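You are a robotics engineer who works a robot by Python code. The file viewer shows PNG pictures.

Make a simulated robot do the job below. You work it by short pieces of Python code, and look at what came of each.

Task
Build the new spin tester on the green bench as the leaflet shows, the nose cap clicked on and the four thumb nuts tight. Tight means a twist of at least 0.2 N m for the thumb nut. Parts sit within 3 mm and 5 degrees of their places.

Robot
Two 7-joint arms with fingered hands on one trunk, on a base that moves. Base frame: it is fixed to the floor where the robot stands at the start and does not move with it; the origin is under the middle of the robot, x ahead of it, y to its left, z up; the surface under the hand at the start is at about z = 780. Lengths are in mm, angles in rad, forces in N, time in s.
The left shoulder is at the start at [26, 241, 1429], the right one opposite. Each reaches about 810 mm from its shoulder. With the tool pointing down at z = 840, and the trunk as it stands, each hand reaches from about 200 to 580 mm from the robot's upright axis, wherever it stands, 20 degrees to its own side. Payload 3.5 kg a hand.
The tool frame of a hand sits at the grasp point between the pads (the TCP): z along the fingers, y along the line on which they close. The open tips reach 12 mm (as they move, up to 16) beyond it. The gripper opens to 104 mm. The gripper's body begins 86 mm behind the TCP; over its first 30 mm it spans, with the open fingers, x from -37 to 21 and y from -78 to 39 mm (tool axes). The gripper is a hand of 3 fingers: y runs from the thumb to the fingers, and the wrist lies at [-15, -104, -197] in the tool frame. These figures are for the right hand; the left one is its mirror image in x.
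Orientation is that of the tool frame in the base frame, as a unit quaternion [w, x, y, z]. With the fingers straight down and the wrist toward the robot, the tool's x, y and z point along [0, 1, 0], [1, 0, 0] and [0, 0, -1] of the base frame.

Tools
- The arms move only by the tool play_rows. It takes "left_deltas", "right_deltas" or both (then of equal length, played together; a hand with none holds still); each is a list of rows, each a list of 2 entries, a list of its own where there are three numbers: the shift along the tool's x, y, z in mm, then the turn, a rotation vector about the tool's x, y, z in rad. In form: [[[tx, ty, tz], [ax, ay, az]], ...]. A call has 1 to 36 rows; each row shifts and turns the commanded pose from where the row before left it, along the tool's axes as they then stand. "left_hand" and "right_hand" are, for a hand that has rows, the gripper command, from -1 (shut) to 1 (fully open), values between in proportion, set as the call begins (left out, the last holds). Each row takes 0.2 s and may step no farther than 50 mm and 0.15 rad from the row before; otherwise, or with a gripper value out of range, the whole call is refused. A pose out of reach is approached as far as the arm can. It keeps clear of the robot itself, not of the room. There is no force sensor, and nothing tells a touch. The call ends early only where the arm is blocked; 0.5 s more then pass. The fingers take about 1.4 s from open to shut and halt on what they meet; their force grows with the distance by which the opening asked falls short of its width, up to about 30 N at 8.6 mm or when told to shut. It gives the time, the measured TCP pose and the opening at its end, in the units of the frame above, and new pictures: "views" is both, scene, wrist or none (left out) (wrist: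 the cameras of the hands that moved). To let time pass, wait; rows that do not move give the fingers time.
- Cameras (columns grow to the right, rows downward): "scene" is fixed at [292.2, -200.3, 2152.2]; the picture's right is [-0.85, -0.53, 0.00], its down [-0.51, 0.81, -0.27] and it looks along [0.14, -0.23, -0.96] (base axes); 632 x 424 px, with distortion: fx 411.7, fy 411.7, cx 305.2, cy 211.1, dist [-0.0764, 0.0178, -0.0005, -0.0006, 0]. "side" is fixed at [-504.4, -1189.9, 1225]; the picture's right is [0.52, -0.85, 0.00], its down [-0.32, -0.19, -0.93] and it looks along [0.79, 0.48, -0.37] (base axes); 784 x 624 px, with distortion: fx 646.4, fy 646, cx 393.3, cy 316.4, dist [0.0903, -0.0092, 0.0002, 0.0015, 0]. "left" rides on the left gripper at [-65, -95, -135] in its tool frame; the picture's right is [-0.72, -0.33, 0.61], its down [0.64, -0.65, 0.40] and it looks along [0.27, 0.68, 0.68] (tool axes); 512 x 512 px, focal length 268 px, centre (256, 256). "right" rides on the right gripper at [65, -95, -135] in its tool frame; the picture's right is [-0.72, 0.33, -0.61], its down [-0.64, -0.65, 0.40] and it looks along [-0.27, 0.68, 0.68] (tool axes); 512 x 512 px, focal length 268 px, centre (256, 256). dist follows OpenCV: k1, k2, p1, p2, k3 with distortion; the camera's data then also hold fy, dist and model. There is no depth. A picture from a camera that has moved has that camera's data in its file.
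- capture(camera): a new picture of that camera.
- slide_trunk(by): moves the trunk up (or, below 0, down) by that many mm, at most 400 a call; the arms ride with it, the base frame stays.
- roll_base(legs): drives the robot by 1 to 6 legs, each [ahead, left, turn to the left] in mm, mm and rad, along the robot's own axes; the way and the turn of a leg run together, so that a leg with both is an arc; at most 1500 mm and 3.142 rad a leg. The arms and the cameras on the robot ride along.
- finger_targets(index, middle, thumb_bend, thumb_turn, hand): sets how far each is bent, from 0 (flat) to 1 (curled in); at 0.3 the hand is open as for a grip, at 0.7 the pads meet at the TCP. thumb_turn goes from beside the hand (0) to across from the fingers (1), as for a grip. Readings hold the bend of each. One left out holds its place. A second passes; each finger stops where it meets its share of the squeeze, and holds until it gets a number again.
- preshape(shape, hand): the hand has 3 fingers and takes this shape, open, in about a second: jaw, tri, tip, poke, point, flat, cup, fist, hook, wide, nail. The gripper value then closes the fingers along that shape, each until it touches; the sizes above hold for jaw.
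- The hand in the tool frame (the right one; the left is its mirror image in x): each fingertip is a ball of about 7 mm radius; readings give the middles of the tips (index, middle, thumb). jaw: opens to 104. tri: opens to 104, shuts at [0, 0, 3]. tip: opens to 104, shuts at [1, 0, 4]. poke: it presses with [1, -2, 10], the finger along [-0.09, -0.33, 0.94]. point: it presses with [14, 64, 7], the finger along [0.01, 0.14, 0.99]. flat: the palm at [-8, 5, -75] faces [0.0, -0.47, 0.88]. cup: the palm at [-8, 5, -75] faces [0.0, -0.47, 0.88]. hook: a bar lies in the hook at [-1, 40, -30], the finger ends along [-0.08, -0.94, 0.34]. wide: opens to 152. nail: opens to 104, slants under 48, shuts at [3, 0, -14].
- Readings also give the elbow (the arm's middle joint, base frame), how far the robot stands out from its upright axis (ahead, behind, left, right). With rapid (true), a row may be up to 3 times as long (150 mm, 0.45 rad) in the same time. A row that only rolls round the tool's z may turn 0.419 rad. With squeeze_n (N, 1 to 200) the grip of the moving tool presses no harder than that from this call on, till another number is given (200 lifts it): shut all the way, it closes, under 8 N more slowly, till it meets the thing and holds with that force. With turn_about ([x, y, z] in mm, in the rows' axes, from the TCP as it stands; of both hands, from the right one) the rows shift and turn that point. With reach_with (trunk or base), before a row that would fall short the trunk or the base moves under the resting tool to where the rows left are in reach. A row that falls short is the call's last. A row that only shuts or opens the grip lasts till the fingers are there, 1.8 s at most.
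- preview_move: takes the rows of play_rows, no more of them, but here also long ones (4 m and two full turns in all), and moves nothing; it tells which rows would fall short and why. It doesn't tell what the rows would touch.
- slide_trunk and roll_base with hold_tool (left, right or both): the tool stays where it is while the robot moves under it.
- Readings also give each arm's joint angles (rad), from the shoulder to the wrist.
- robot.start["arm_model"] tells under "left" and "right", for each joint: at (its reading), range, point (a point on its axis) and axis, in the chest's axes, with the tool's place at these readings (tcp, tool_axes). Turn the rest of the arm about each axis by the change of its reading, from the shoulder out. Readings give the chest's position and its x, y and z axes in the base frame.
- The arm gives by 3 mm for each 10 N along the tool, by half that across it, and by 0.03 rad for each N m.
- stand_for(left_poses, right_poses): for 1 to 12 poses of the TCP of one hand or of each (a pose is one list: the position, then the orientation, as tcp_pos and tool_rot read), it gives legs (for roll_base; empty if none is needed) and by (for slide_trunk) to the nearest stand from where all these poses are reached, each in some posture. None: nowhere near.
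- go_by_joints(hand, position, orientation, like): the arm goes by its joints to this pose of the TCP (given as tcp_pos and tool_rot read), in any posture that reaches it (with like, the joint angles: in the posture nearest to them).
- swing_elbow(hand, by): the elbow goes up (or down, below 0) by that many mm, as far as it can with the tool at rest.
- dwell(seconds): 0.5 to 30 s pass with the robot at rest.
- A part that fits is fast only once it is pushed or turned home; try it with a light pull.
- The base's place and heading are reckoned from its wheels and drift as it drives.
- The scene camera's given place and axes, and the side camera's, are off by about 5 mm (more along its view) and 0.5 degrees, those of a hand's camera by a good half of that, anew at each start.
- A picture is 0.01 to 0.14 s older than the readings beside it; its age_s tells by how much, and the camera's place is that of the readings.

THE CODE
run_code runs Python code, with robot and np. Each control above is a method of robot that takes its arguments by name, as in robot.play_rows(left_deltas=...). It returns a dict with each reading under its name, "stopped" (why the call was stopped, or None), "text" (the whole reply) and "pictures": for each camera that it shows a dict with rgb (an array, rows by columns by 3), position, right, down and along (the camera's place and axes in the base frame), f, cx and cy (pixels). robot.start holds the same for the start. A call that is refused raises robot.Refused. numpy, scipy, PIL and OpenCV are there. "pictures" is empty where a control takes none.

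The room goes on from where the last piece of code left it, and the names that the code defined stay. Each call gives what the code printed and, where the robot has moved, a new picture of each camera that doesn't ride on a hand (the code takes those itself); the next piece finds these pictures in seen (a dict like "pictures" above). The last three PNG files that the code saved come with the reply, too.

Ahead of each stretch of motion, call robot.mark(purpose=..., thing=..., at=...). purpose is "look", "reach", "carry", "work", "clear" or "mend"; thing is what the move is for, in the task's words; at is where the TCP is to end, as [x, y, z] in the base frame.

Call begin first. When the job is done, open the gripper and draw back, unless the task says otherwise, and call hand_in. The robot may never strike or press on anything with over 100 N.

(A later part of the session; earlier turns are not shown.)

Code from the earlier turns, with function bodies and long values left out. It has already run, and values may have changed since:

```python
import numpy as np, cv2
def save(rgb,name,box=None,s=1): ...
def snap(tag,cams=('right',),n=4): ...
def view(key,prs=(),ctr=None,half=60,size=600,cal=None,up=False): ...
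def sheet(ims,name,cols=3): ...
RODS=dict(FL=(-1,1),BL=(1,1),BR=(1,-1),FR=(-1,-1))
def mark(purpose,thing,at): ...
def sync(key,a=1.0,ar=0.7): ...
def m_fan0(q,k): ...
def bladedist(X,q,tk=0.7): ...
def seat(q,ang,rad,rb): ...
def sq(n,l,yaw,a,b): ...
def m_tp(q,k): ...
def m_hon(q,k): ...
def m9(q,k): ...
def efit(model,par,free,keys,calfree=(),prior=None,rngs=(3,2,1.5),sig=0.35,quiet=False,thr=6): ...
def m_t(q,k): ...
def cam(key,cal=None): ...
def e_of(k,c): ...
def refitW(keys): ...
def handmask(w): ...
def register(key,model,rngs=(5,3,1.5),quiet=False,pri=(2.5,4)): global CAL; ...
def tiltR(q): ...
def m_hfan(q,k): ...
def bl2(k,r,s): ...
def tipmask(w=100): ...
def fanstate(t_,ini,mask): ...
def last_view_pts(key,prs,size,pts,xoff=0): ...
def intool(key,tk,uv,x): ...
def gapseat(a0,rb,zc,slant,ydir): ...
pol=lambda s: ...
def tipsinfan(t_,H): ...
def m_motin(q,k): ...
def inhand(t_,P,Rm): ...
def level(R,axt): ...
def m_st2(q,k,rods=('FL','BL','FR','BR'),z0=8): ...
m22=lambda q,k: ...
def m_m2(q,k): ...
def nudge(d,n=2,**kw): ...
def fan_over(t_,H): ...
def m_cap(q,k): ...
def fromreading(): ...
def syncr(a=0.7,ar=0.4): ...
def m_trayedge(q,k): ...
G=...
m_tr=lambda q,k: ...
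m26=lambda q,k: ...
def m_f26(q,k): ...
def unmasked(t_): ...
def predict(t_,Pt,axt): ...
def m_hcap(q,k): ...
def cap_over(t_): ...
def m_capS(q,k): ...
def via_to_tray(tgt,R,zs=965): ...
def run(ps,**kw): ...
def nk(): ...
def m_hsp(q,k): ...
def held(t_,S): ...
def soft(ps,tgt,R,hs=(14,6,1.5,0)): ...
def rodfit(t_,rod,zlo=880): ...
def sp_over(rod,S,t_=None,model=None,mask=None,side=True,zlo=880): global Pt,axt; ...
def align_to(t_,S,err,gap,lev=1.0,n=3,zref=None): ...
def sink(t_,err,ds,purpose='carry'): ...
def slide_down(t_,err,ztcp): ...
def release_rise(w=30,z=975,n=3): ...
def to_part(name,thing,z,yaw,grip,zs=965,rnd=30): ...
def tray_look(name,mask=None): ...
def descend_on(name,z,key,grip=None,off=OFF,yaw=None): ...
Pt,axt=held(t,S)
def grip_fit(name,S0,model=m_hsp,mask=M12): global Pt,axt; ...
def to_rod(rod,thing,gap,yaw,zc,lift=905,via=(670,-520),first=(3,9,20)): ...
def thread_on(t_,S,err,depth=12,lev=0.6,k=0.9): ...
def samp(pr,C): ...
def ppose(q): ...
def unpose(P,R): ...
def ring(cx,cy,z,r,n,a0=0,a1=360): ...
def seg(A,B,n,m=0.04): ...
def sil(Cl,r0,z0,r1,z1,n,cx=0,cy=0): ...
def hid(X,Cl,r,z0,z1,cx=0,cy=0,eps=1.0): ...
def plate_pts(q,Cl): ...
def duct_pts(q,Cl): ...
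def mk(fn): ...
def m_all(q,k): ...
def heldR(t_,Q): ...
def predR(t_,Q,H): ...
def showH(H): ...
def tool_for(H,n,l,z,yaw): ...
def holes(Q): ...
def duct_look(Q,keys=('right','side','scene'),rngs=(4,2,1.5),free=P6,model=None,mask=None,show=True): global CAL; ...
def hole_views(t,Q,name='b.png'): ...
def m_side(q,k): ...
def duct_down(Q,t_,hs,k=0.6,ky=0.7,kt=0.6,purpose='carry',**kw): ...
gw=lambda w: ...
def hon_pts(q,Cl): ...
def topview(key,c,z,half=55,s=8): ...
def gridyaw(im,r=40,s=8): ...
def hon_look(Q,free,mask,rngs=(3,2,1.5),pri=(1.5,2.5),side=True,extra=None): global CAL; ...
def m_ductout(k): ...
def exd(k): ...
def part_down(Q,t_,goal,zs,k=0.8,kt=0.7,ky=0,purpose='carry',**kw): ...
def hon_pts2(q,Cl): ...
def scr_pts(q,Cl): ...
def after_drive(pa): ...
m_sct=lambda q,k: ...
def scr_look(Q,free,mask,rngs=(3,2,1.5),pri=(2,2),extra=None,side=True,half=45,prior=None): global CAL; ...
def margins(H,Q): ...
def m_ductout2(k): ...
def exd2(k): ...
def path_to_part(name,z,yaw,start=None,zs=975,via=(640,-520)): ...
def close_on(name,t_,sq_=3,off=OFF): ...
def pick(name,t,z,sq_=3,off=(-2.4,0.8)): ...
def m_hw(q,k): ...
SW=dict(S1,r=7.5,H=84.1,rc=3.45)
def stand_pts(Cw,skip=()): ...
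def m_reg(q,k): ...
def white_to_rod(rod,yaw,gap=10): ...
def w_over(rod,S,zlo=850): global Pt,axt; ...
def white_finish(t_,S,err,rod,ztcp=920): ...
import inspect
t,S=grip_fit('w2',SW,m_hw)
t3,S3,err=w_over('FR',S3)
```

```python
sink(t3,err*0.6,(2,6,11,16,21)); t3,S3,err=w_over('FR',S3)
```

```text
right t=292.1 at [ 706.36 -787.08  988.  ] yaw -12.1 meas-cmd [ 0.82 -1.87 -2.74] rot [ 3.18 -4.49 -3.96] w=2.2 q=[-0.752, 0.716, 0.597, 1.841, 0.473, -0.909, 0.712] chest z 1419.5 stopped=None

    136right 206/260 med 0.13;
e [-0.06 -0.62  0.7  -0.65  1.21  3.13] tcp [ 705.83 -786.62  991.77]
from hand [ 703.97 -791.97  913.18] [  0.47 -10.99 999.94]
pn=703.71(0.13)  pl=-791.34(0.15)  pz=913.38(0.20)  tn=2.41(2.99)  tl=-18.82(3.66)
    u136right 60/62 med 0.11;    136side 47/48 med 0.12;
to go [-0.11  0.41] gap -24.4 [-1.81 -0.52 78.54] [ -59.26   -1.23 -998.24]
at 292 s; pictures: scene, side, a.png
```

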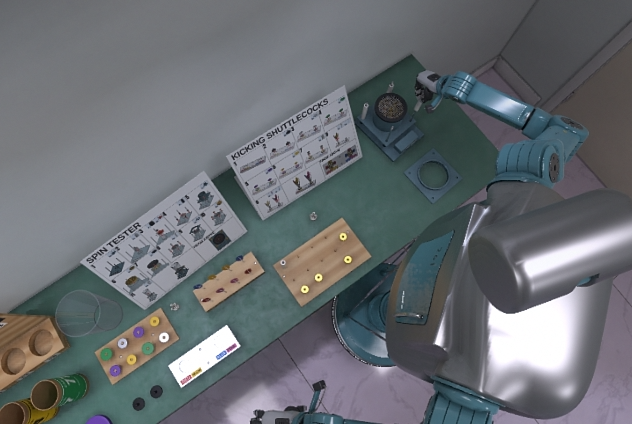

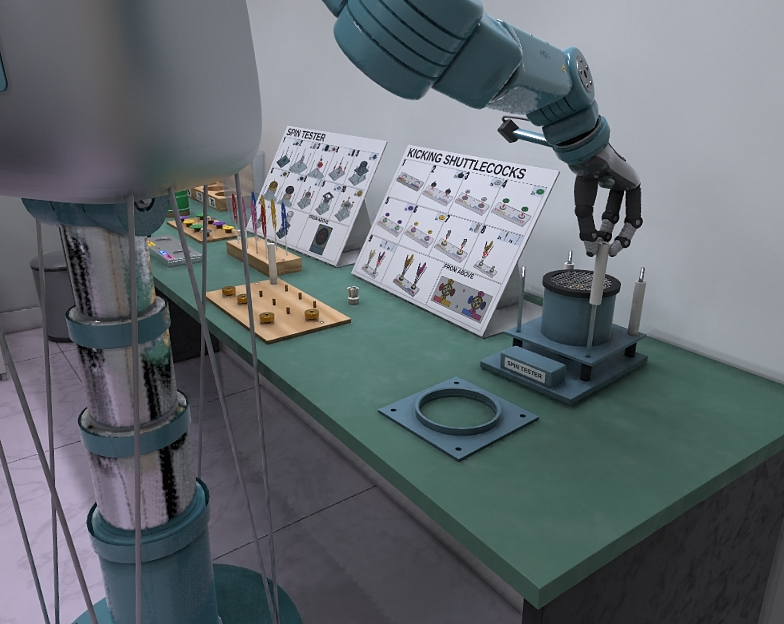

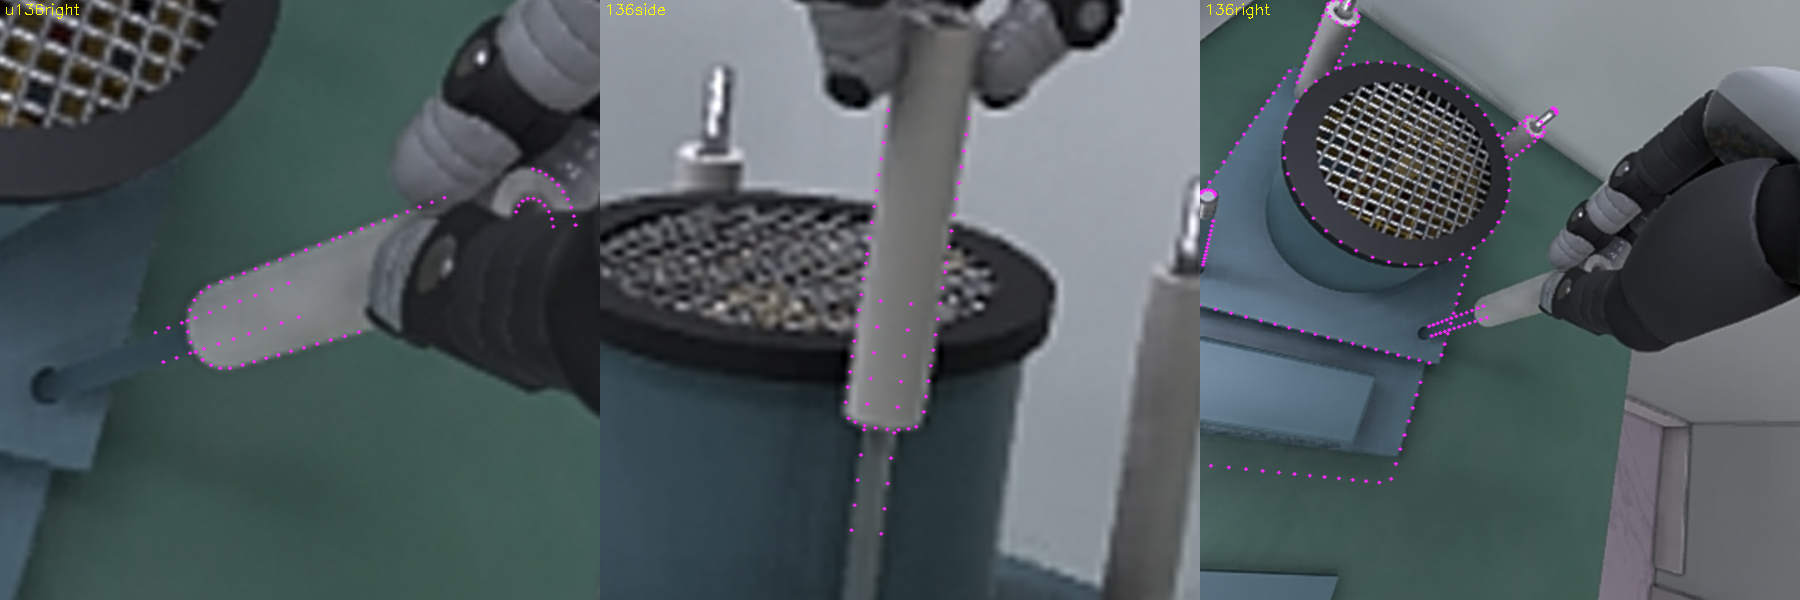

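```python
white_finish(t3,S3,err,'FR',922)
```

```text
right t=293.5 at [ 706.81 -785.05  917.7 ] yaw -12.1 meas-cmd [ 1.23 -0.06 -4.3 ] rot [ 1.99 -0.94 -3.89] w=2.2 q=[-0.602, 0.651, 0.433, 1.621, 0.365, -0.752, 0.689] chest z 1419.5 stopped=None

    137right 202/267 med 0.16;
e [-0.56 -0.05  0.28 -1.55  0.13  2.1 ] tcp [ 706.04 -784.    921.2 ]
at 295 s; pictures: scene, side, b.png
```

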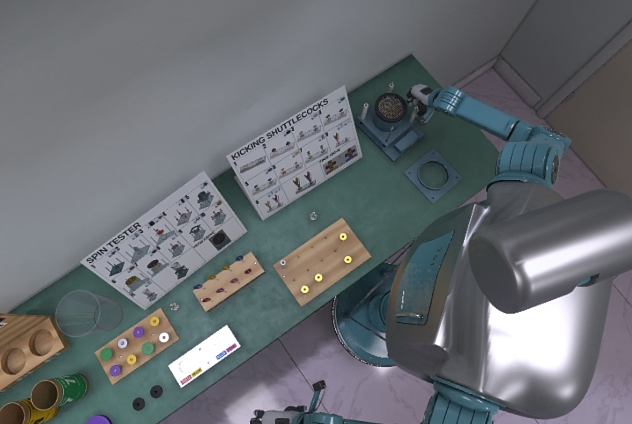

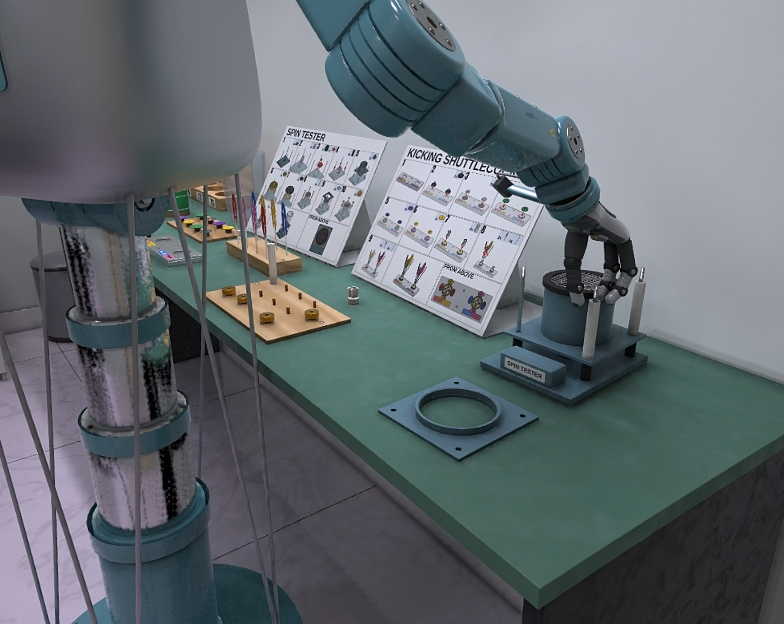

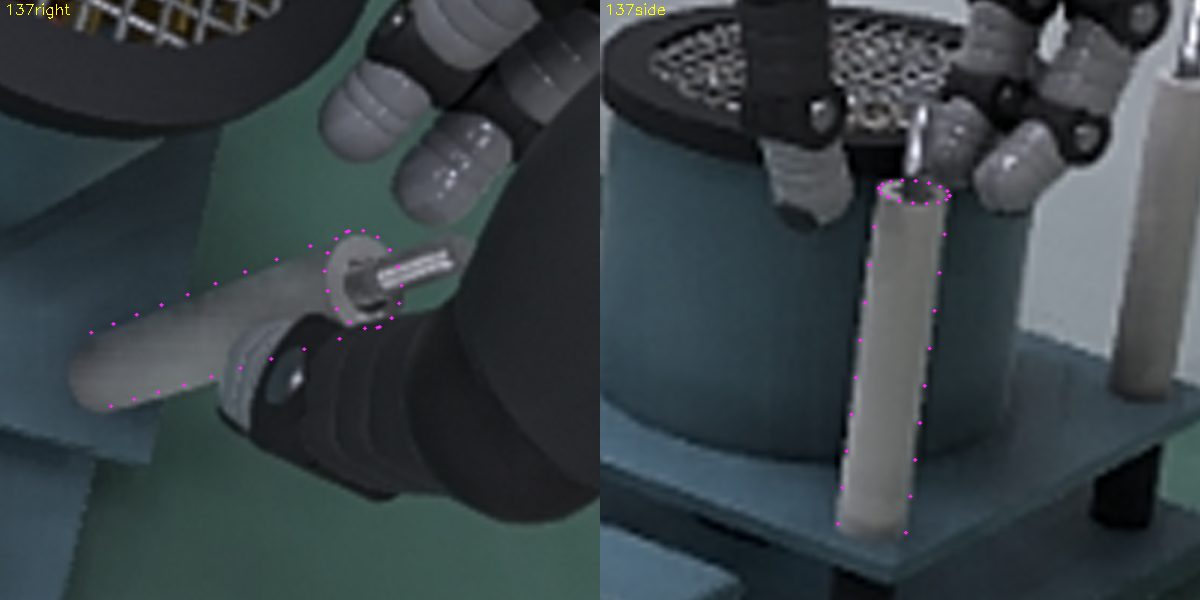

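```python
ps=path_to_part('w1',892,55); print(len(ps)); mark('reach','white spacer',ps[-1][0]); run(ps); t=tray_look('w1')
```

```text
21
right t=299.9 at [ 544.22 -133.09  886.5 ] yaw 54.7 meas-cmd [ 2.1  -1.09 -5.5 ] rot [-1.77  2.2  -5.2 ] w=26.4 q=[0.421, -0.035, -0.874, 1.133, -0.038, -0.855, 0.555] chest z 1421.5 stopped=None

    138right 118/236 med 0.26;
e [-0.74 -0.82 -0.39 -0.33  2.02  4.36] tcp [ 540.83 -132.48  889.77]
part in tool [-3.38  2.14 -0.02] tilt [  -4.21   -7.11 -999.97]
at 300 s; pictures: scene, side, a.png
```

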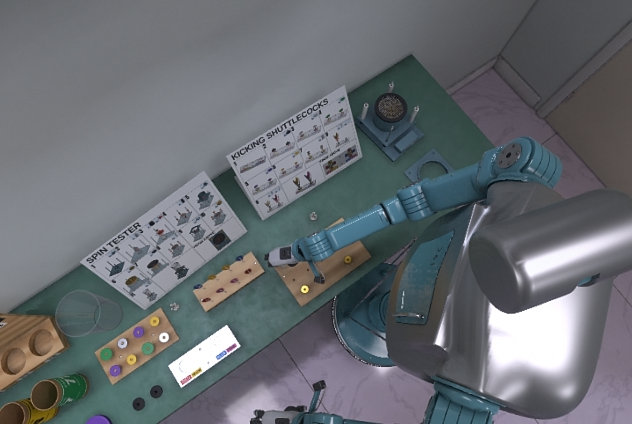

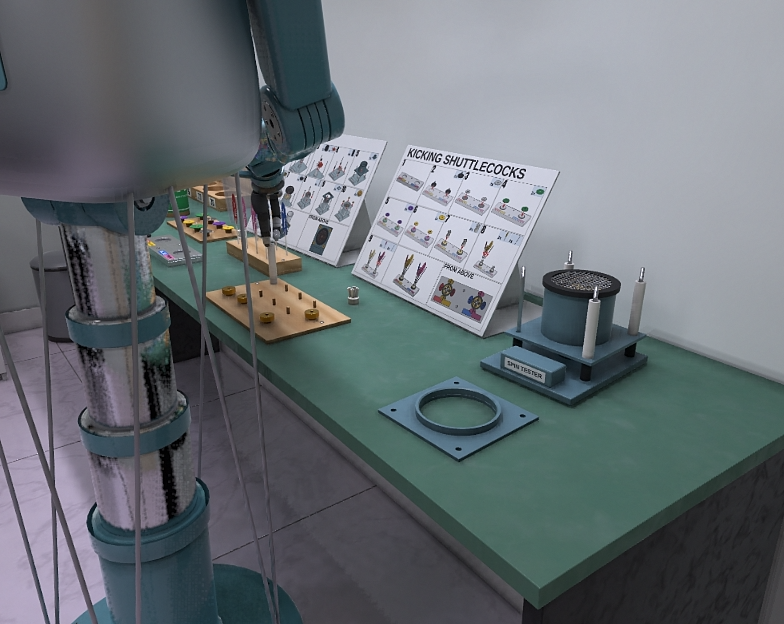

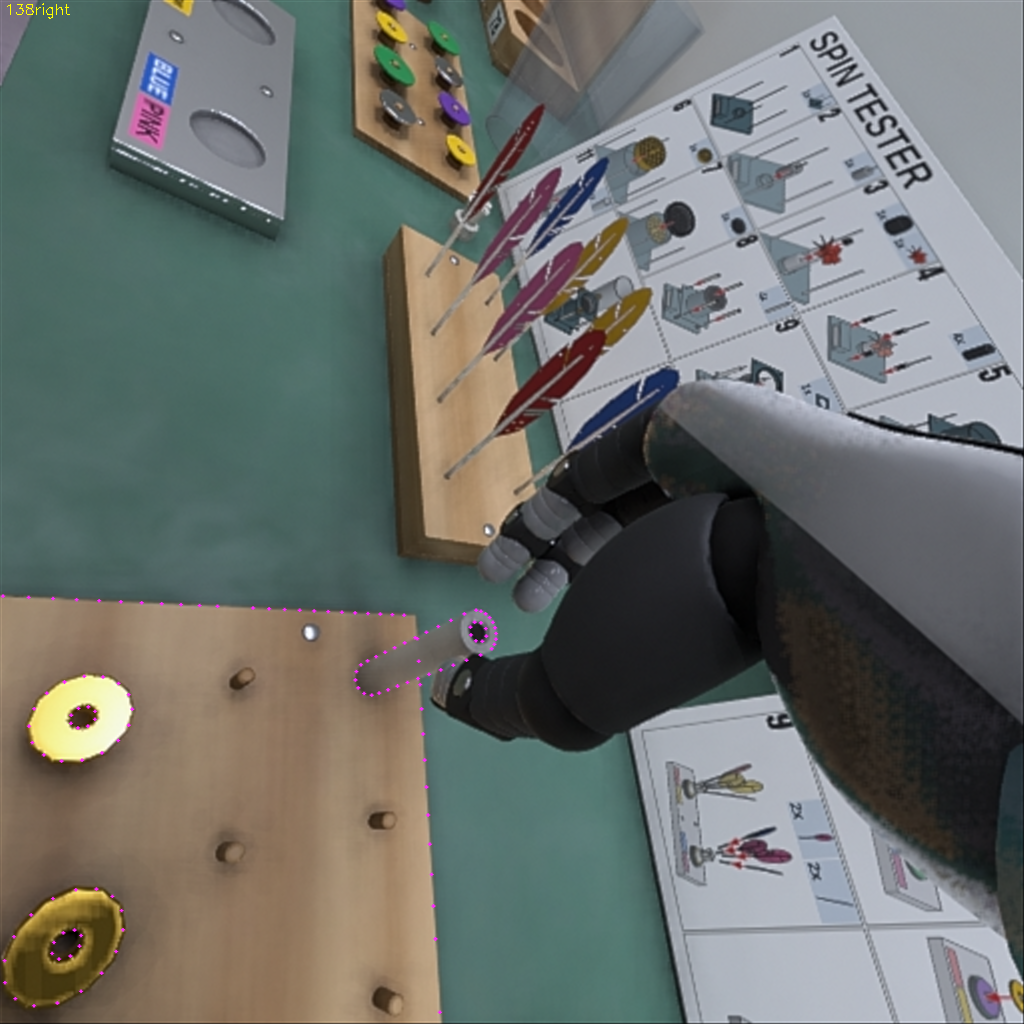

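```python
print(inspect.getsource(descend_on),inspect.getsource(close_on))
pick('w1',t,870,off=(-2.0,0.2))
```

```text
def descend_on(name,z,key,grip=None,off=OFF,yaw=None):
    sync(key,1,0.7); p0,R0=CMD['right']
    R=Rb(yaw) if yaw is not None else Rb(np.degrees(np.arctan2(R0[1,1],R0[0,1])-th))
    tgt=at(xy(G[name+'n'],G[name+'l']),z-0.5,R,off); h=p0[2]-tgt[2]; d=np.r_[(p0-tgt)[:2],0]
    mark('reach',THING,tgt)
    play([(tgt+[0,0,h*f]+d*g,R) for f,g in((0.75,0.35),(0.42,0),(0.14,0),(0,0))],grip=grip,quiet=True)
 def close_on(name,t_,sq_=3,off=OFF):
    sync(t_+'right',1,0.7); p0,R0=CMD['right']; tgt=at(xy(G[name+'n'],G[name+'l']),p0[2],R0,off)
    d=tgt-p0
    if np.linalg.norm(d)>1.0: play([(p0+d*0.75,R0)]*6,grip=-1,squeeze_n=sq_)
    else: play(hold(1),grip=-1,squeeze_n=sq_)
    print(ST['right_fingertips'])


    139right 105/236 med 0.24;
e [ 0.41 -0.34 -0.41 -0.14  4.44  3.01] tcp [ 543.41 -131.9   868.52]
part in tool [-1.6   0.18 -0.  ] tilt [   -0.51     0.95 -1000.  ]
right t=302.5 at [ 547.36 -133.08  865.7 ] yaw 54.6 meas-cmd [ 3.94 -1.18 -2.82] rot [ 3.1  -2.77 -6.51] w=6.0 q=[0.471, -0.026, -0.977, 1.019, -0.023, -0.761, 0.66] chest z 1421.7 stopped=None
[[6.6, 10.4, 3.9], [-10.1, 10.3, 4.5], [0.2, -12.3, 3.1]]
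at 303 s; pictures: scene, side, a.png
```

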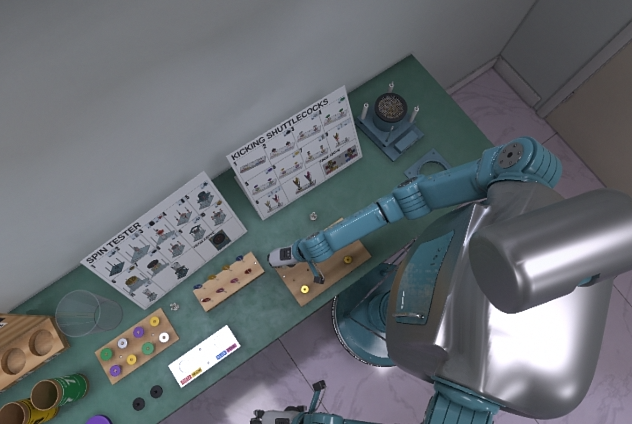

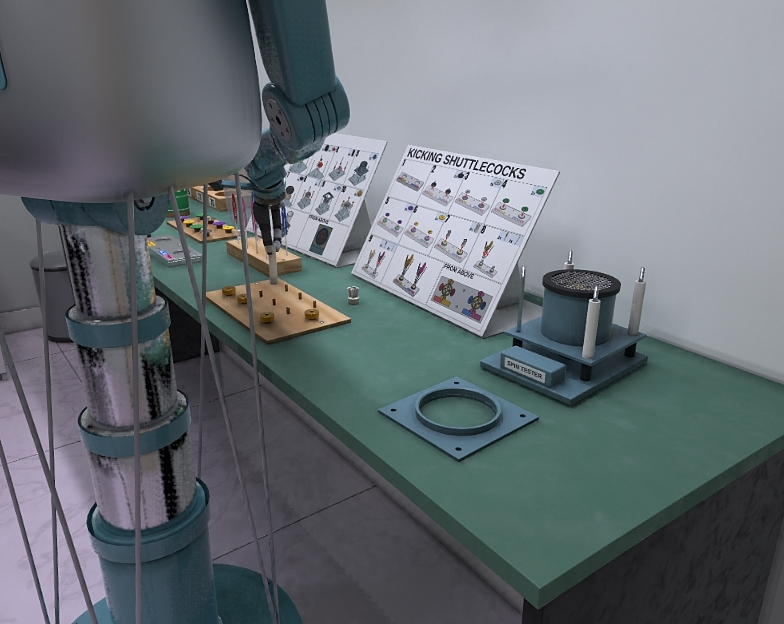

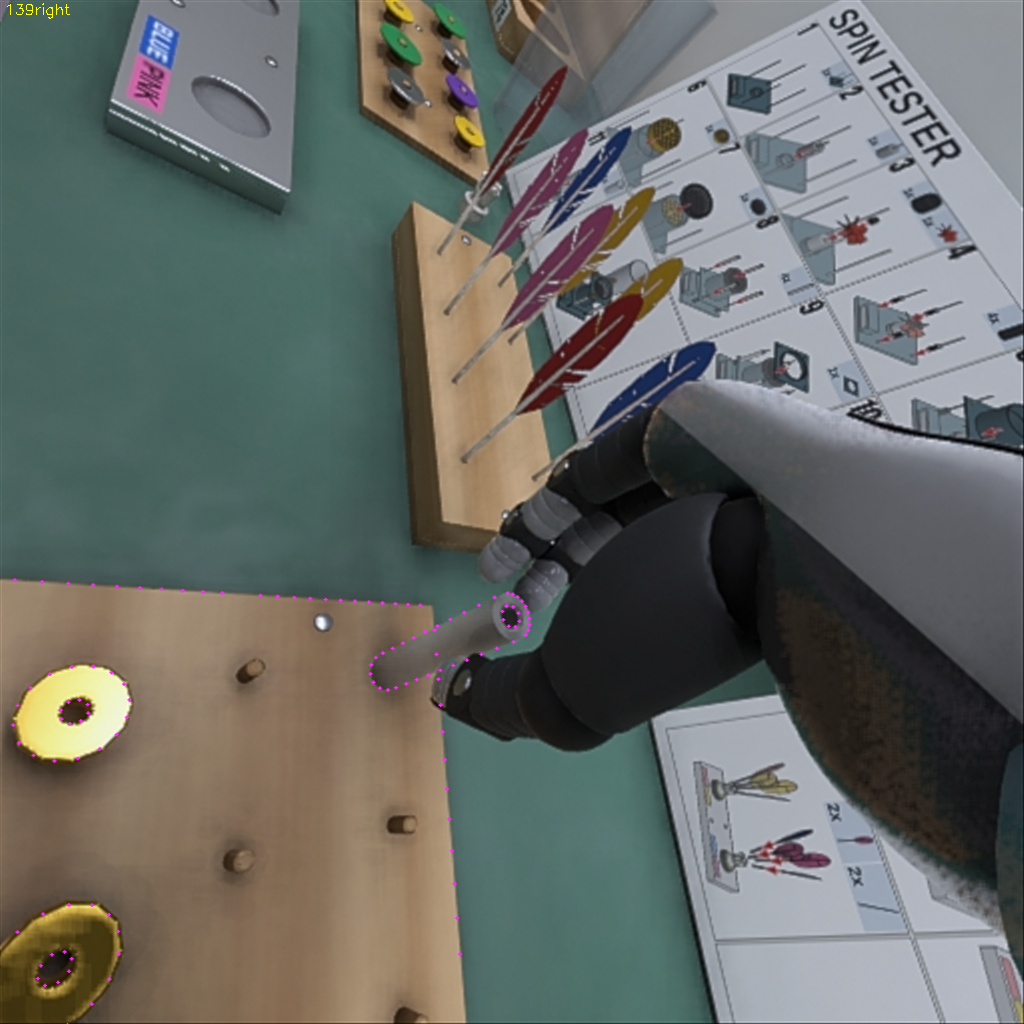

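```python
t,S=grip_fit('w1',SW,m_hw)
assert abs(axt[0])<0.08 and abs(axt[1])<0.08
sync(t+'right',1,0.7); white_to_rod('FL',24,8); t3,S3,err=w_over('FL',S)
```

```text
140right 73/192 med 0.17;
e [-0.09  0.24 -0.68 -1.98  1.12  1.48] tcp [ 543.46 -132.24  868.55]
pn=545.30(0.27)  pl=-133.09(0.16)  pz=790.96(0.46)  tn=12.34(4.71)  tl=2.04(3.03)
    u140right 62/62 med 0.24;
[-2.03  0.01 77.59] [-0.01  0.01 -1.  ]
23 lowest over rods (np.float64(8.0),)
right t=307.8 at [ 691.89 -670.1  1022.1 ] yaw 23.7 meas-cmd [ 2.32 -0.3  -1.23] rot [-2.32 -2.06 -5.73] w=6.2 q=[-1.004, 1.009, 0.548, 2.032, 0.733, -0.628, 0.483] chest z 1419.4 stopped=None

    141right 150/269 med 0.28;
e [ 0.7  -0.72  1.89  0.08  1.41  2.36] tcp [ 690.83 -669.61 1024.27]
from hand [ 692.99 -672.07  946.72] [ -1.71   5.46 999.98]
pn=691.86(0.20)  pl=-672.46(0.12)  pz=946.63(0.25)  tn=13.80(3.96)  tl=7.31(2.62)
    u141right 62/62 med 0.13;    141side 48/48 med 0.21;
to go [-0.26  0.62] gap 8.9 [-1.92 -1.18 77.67] [ -13.1    28.01 -999.52]
at 308 s; pictures: scene, side, a.png
```

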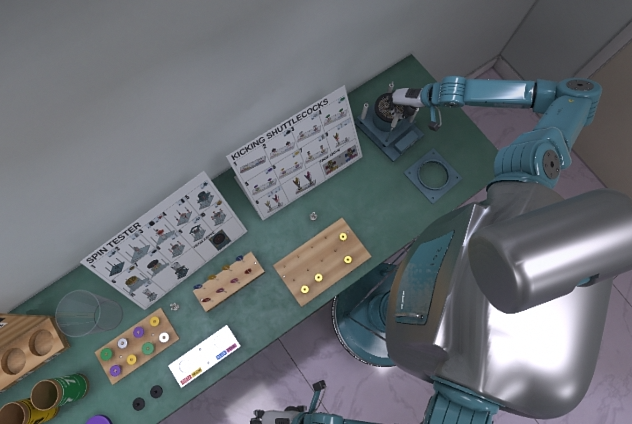

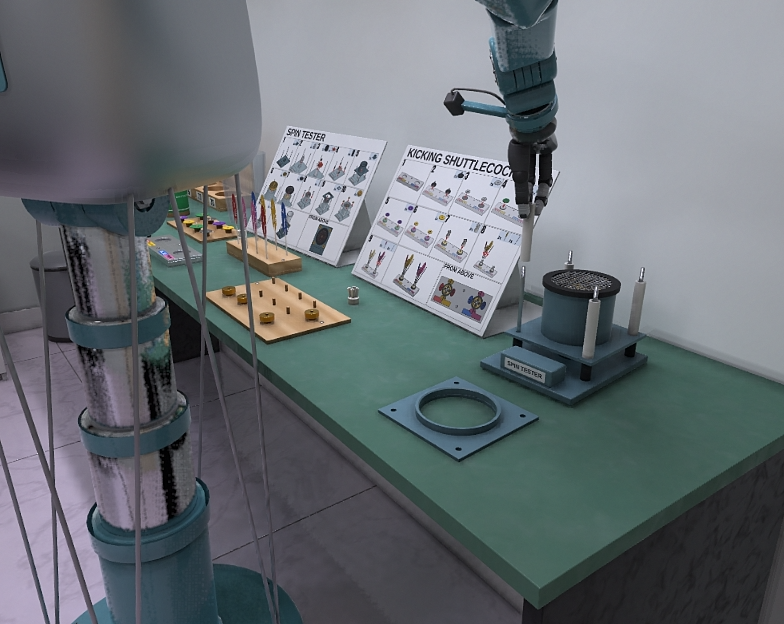

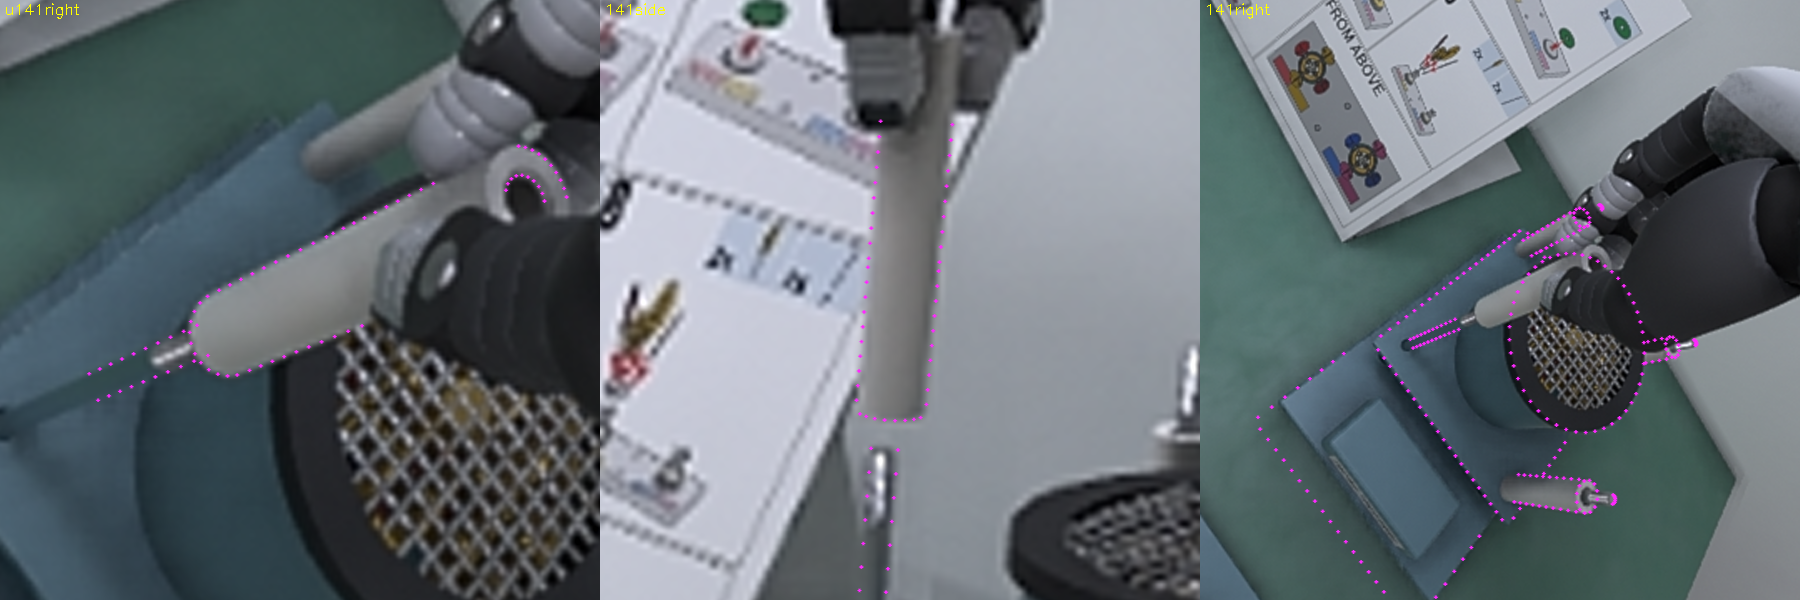

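```python
align_to(t3,S3,err*0.7,2.0,0.7,4); t3,S3,err=w_over('FL',S3)
```

```text
right t=308.9 at [ 690.43 -670.5  1015.1 ] yaw 23.8 meas-cmd [ 0.54 -0.92 -2.31] rot [ 5.46  6.36 -2.93] w=6.2 q=[-0.901, 0.915, 0.517, 2.009, 0.768, -0.672, 0.346] chest z 1421.2 stopped=None

    142right 149/269 med 0.29;
e [ 0.17 -0.17  0.97  0.39  0.94  2.16] tcp [ 690.12 -670.57 1017.63]
from hand [ 691.39 -672.89  939.97] [ 10.85   0.55 999.94]
pn=691.30(0.20)  pl=-672.96(0.12)  pz=940.23(0.25)  tn=10.46(3.95)  tl=1.10(2.71)
    u142right 62/62 med 0.09;    142side 48/48 med 0.18;
to go [0.29 1.12] gap 2.5 [-1.95 -1.27 77.41] [ -12.44   27.88 -999.53]
at 309 s; pictures: scene, side, a.png
```

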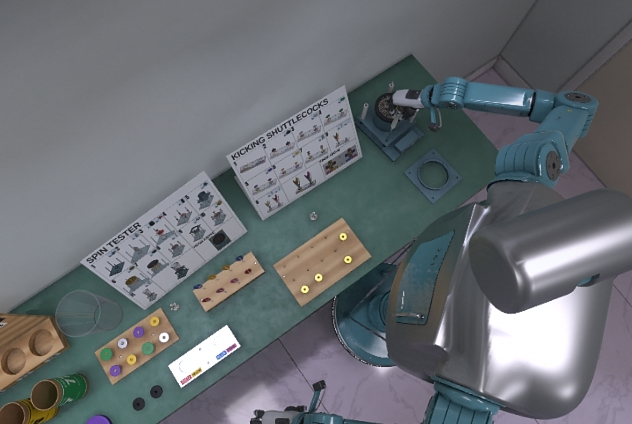

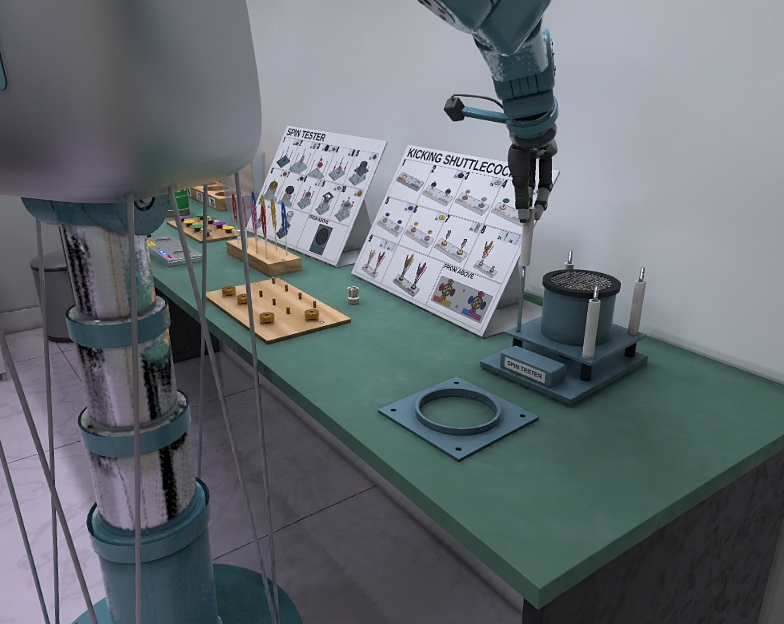

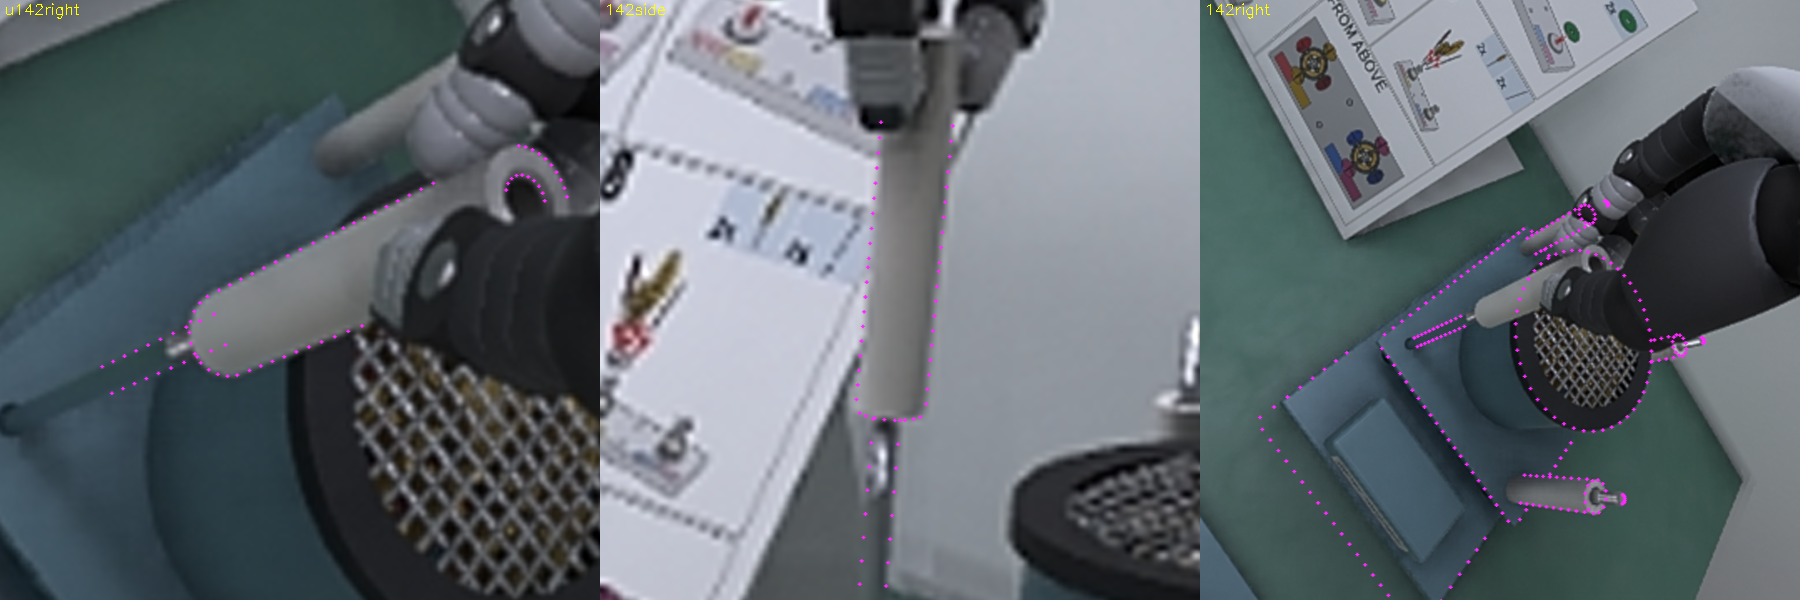

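```python
sink(t3,err*0.85,(0.3,1.5,4,7,11)); t3,S3,err=w_over('FL',S3)
```

```text
right t=310.3 at [ 690.64 -669.43 1003.2 ] yaw 23.8 meas-cmd [ 0.27  0.19 -3.43] rot [ 1.2  -1.47 -3.58] w=6.2 q=[-0.869, 0.909, 0.471, 1.983, 0.744, -0.654, 0.349] chest z 1421.2 stopped=None

    143right 150/268 med 0.29;
e [ 0.13 -0.43  2.07 -0.42  1.13  3.8 ] tcp [ 690.38 -669.15 1006.65]
from hand [ 691.75 -671.54  929.25] [  8.21   1.01 999.97]
pn=691.70(0.19)  pl=-671.49(0.12)  pz=929.27(0.25)  tn=8.34(3.86)  tl=0.24(2.68)
    u143right 62/62 med 0.07;    143side 48/48 med 0.18;
to go [-0.1  -0.35] gap -8.5 [-1.9  -1.3  77.39] [ -13.2    27.68 -999.53]
at 310 s; pictures: scene, side, a.png
```

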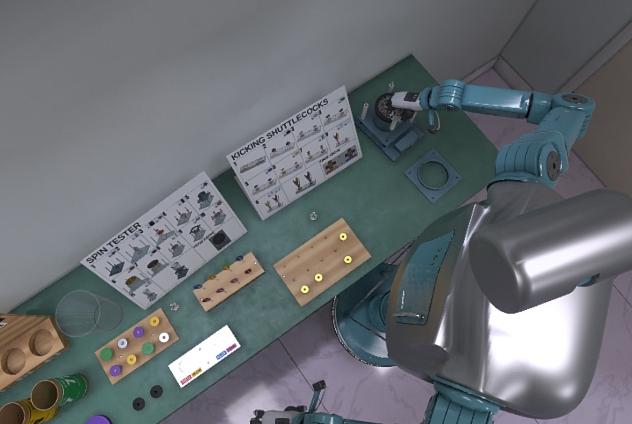

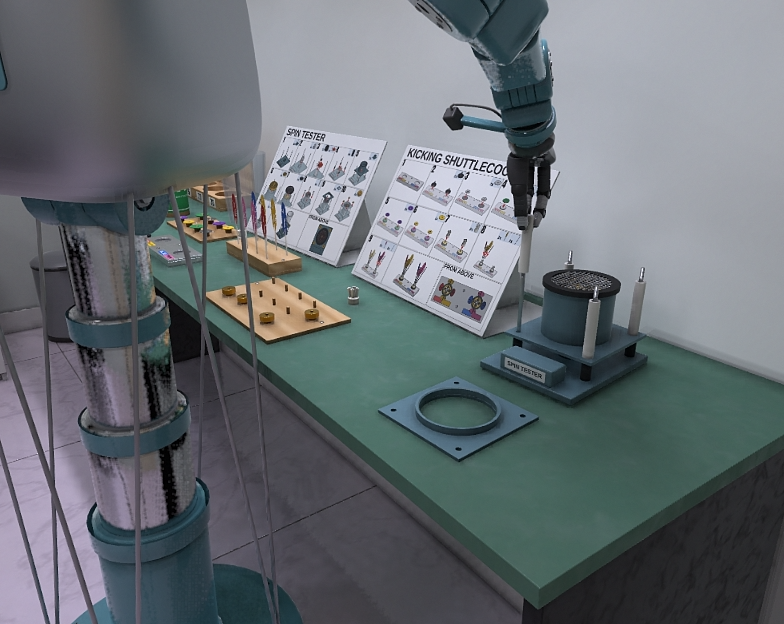

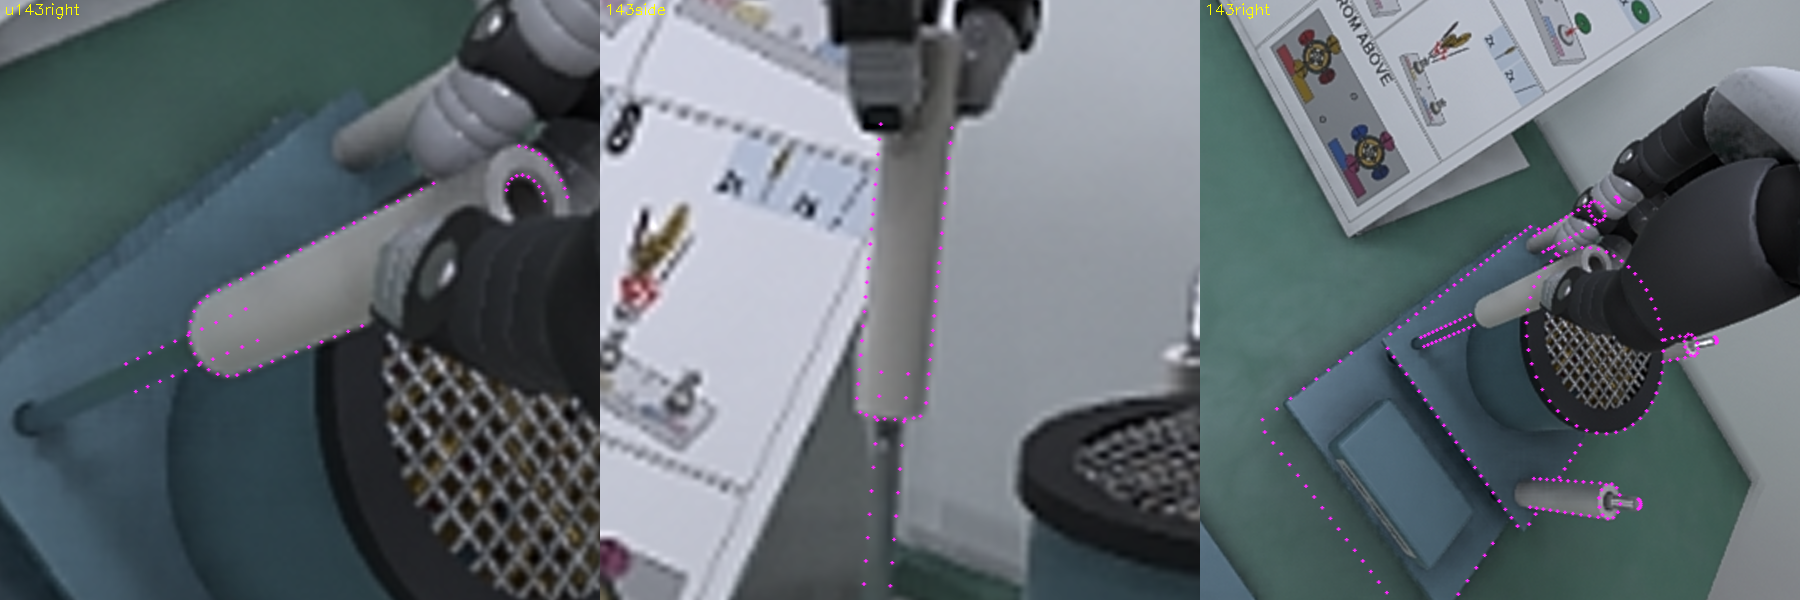

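```python
z0=S3['pz']; sink(t3,err*0.5,(3,7,12,18)); t3,S3,err=w_over('FL',S3)
assert z0-S3['pz']>16.5 and abs(S3['tn'])<40 and abs(S3['tl'])<40
white_finish(t3,S3,err,'FL',919)
```

```text
right t=311.5 at [ 690.49 -669.6   986.4 ] yaw 24.0 meas-cmd [ 0.16 -0.28 -2.25] rot [ 1.09  0.78 -0.87] w=6.2 q=[-0.829, 0.897, 0.41, 1.937, 0.719, -0.621, 0.34] chest z 1421.2 stopped=None

    144right 129/267 med 0.29;
e [ 1.07 -0.96  2.16  0.1   2.37  1.95] tcp [ 690.13 -669.4   990.04]
from hand [ 691.27 -671.76  912.66] [ 10.56   0.51 999.94]
pn=691.37(0.19)  pl=-671.71(0.12)  pz=912.42(0.25)  tn=10.79(3.88)  tl=-0.28(2.66)
    u144right 62/62 med 0.10;    144side 48/48 med 0.16;
to go [ 0.23 -0.13] gap -25.4 [-1.88 -1.19 77.64] [ -14.01   27.56 -999.52]
right t=312.9 at [ 690.   -668.18  915.1 ] yaw 24.0 meas-cmd [ 0.41  1.31 -3.9 ] rot [ 2.1   0.42 -0.25] w=6.2 q=[-0.634, 0.834, 0.169, 1.702, 0.658, -0.478, 0.276] chest z 1421.2 stopped=None

    145right 131/281 med 0.31;
e [ 0.85 -0.79  1.78 -1.63  3.93  1.49] tcp [ 690.19 -668.67  917.72]
at 314 s; pictures: scene, side, a.png, b.png
```

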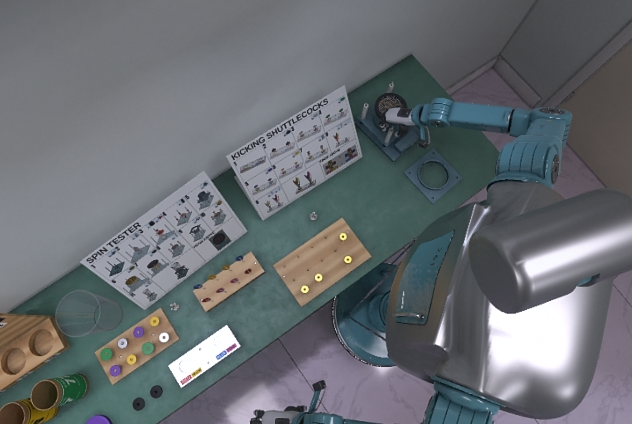

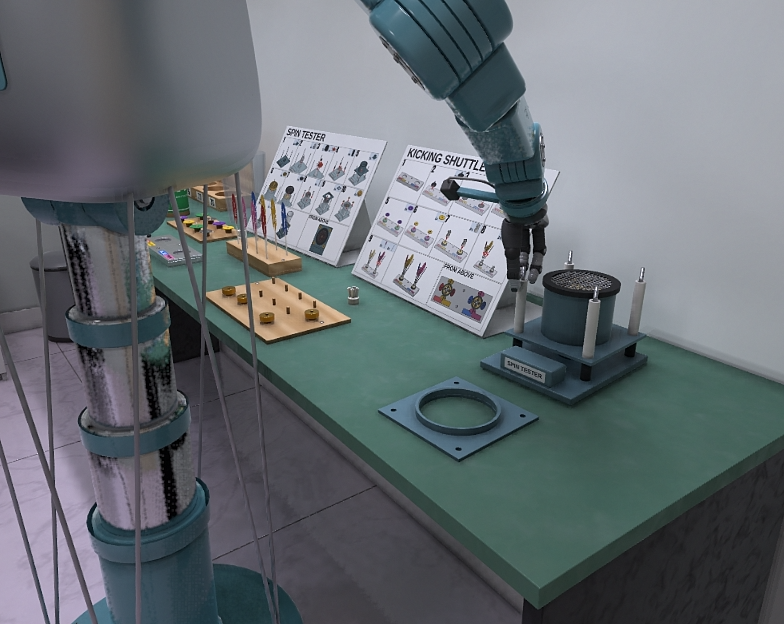

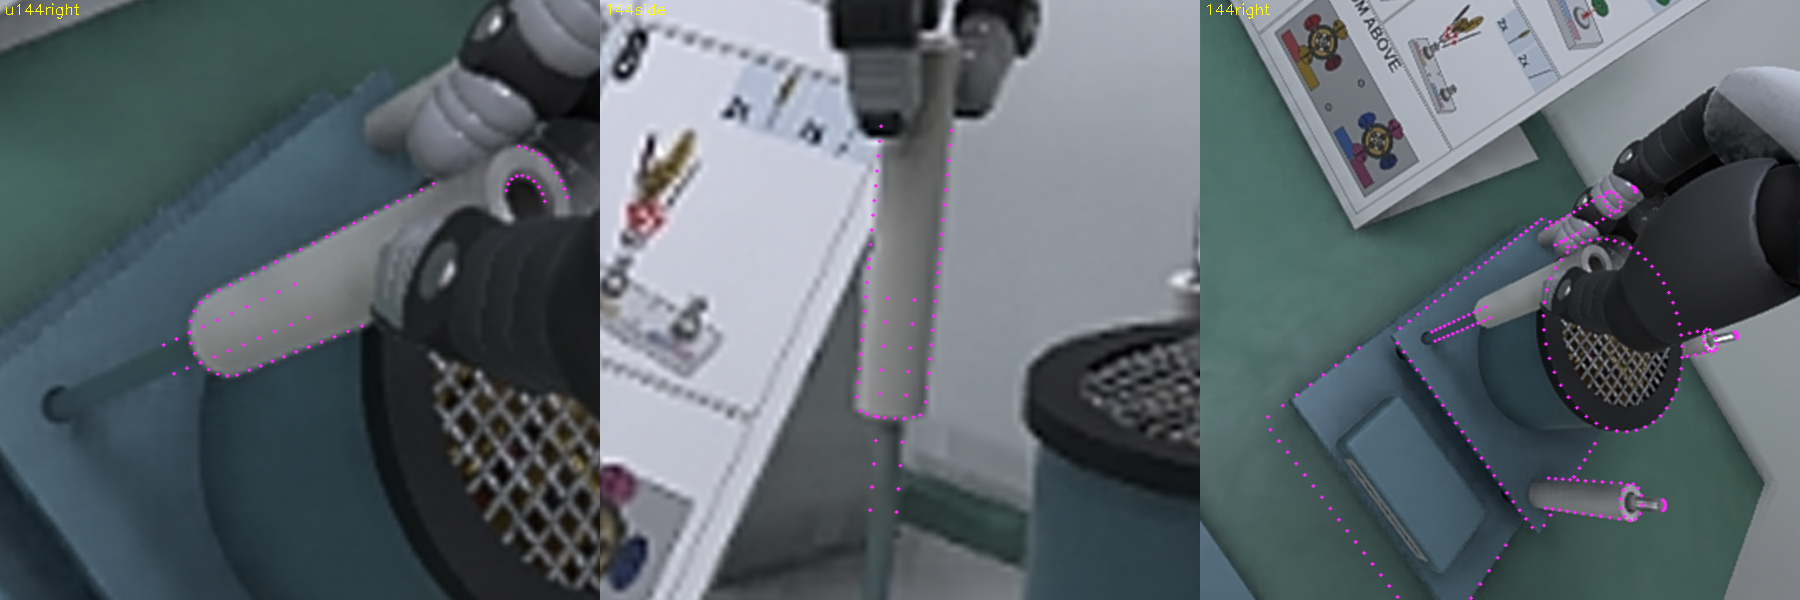

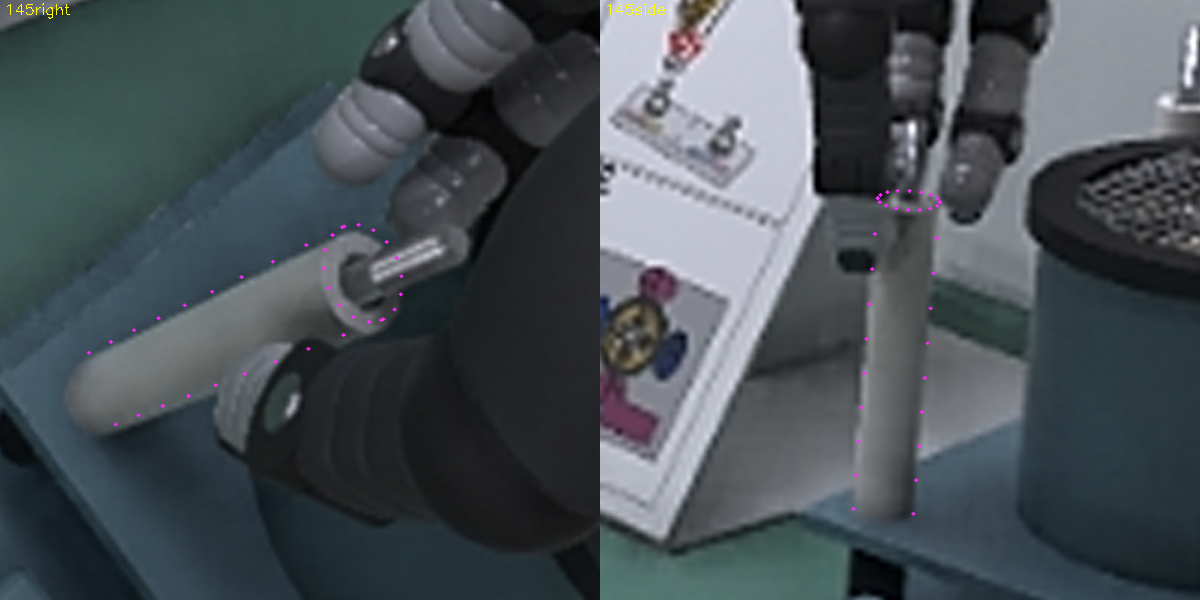

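```python
def top_pts(q,Cl):
    A=plate_pts(q,Cl)+[ring(0,0,q['H'],q['ro'],48),ring(0,0,q['H'],q['ri'],48)]
    c=[(a*q['w'],b*q['w']) for a,b in RODS.values()]
    B=[]
    for i in range(4):
        m=(np.array(c[i])+c[(i+1)%4])/2
        if (Cl[:2]-m)@m/np.linalg.norm(m)>0.35*abs(Cl[2]): B.append(seg([*c[i],0],[*c[(i+1)%4],0],14))
    def h(X):
        d=Cl-X; L=np.linalg.norm(d,axis=1,keepdims=True); s=np.arange(1.0,160,0.5)[None,:,None]
        Q=X[:,None]+d[:,None]/L[:,None]*s; r=np.hypot(Q[...,0],Q[...,1])
        return ((r<q['ro']+.8)&(r>q['ri']-.8)&(Q[...,2]<q['H']+0.8)).any(1)&(X[:,2]<q['H']-1)
    return A,B,h
m_top=mk(top_pts)
TP=dict(pn=G['pn'],pl=G['pl'],pz=G['pz']-4.05,yaw=G['pyaw'],tn=0,tl=0,w=74.9,t=4.05,hs=59.84,hr=3.7,ro=55.2,ri=51.1,H=12.6)
t=nk(); snap(t,('side','scene','right'),3)
TP,_=efit(m_top,TP,['pn','pl','pz','yaw','H','ro','ri'],[t+'side',t+'scene'],rngs=(2,1.5,1),prior=dict(pz=(784.6,0.5)))
c=ppose(TP)[0]
sheet([view(t+'side',m_top(TP,t+'side'),ctr=c,half=90,size=900),view(t+'scene',m_top(TP,t+'scene'),ctr=c,half=40,size=900)],'a.png')
save(view(t+'right',[],ctr=(256,256),half=256,size=900),'b.png')
```

```text
pn=503.74(0.15)  pl=-744.50(0.15)  pz=784.87(0.13)  yaw=4.00(0.10)  H=11.65(0.15)  ro=51.84(0.19)  ri=51.82(0.19)
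    146side 257/260 med 0.12;    146scene 244/246 med 0.14;
at 314 s; pictures: a.png, b.png
```

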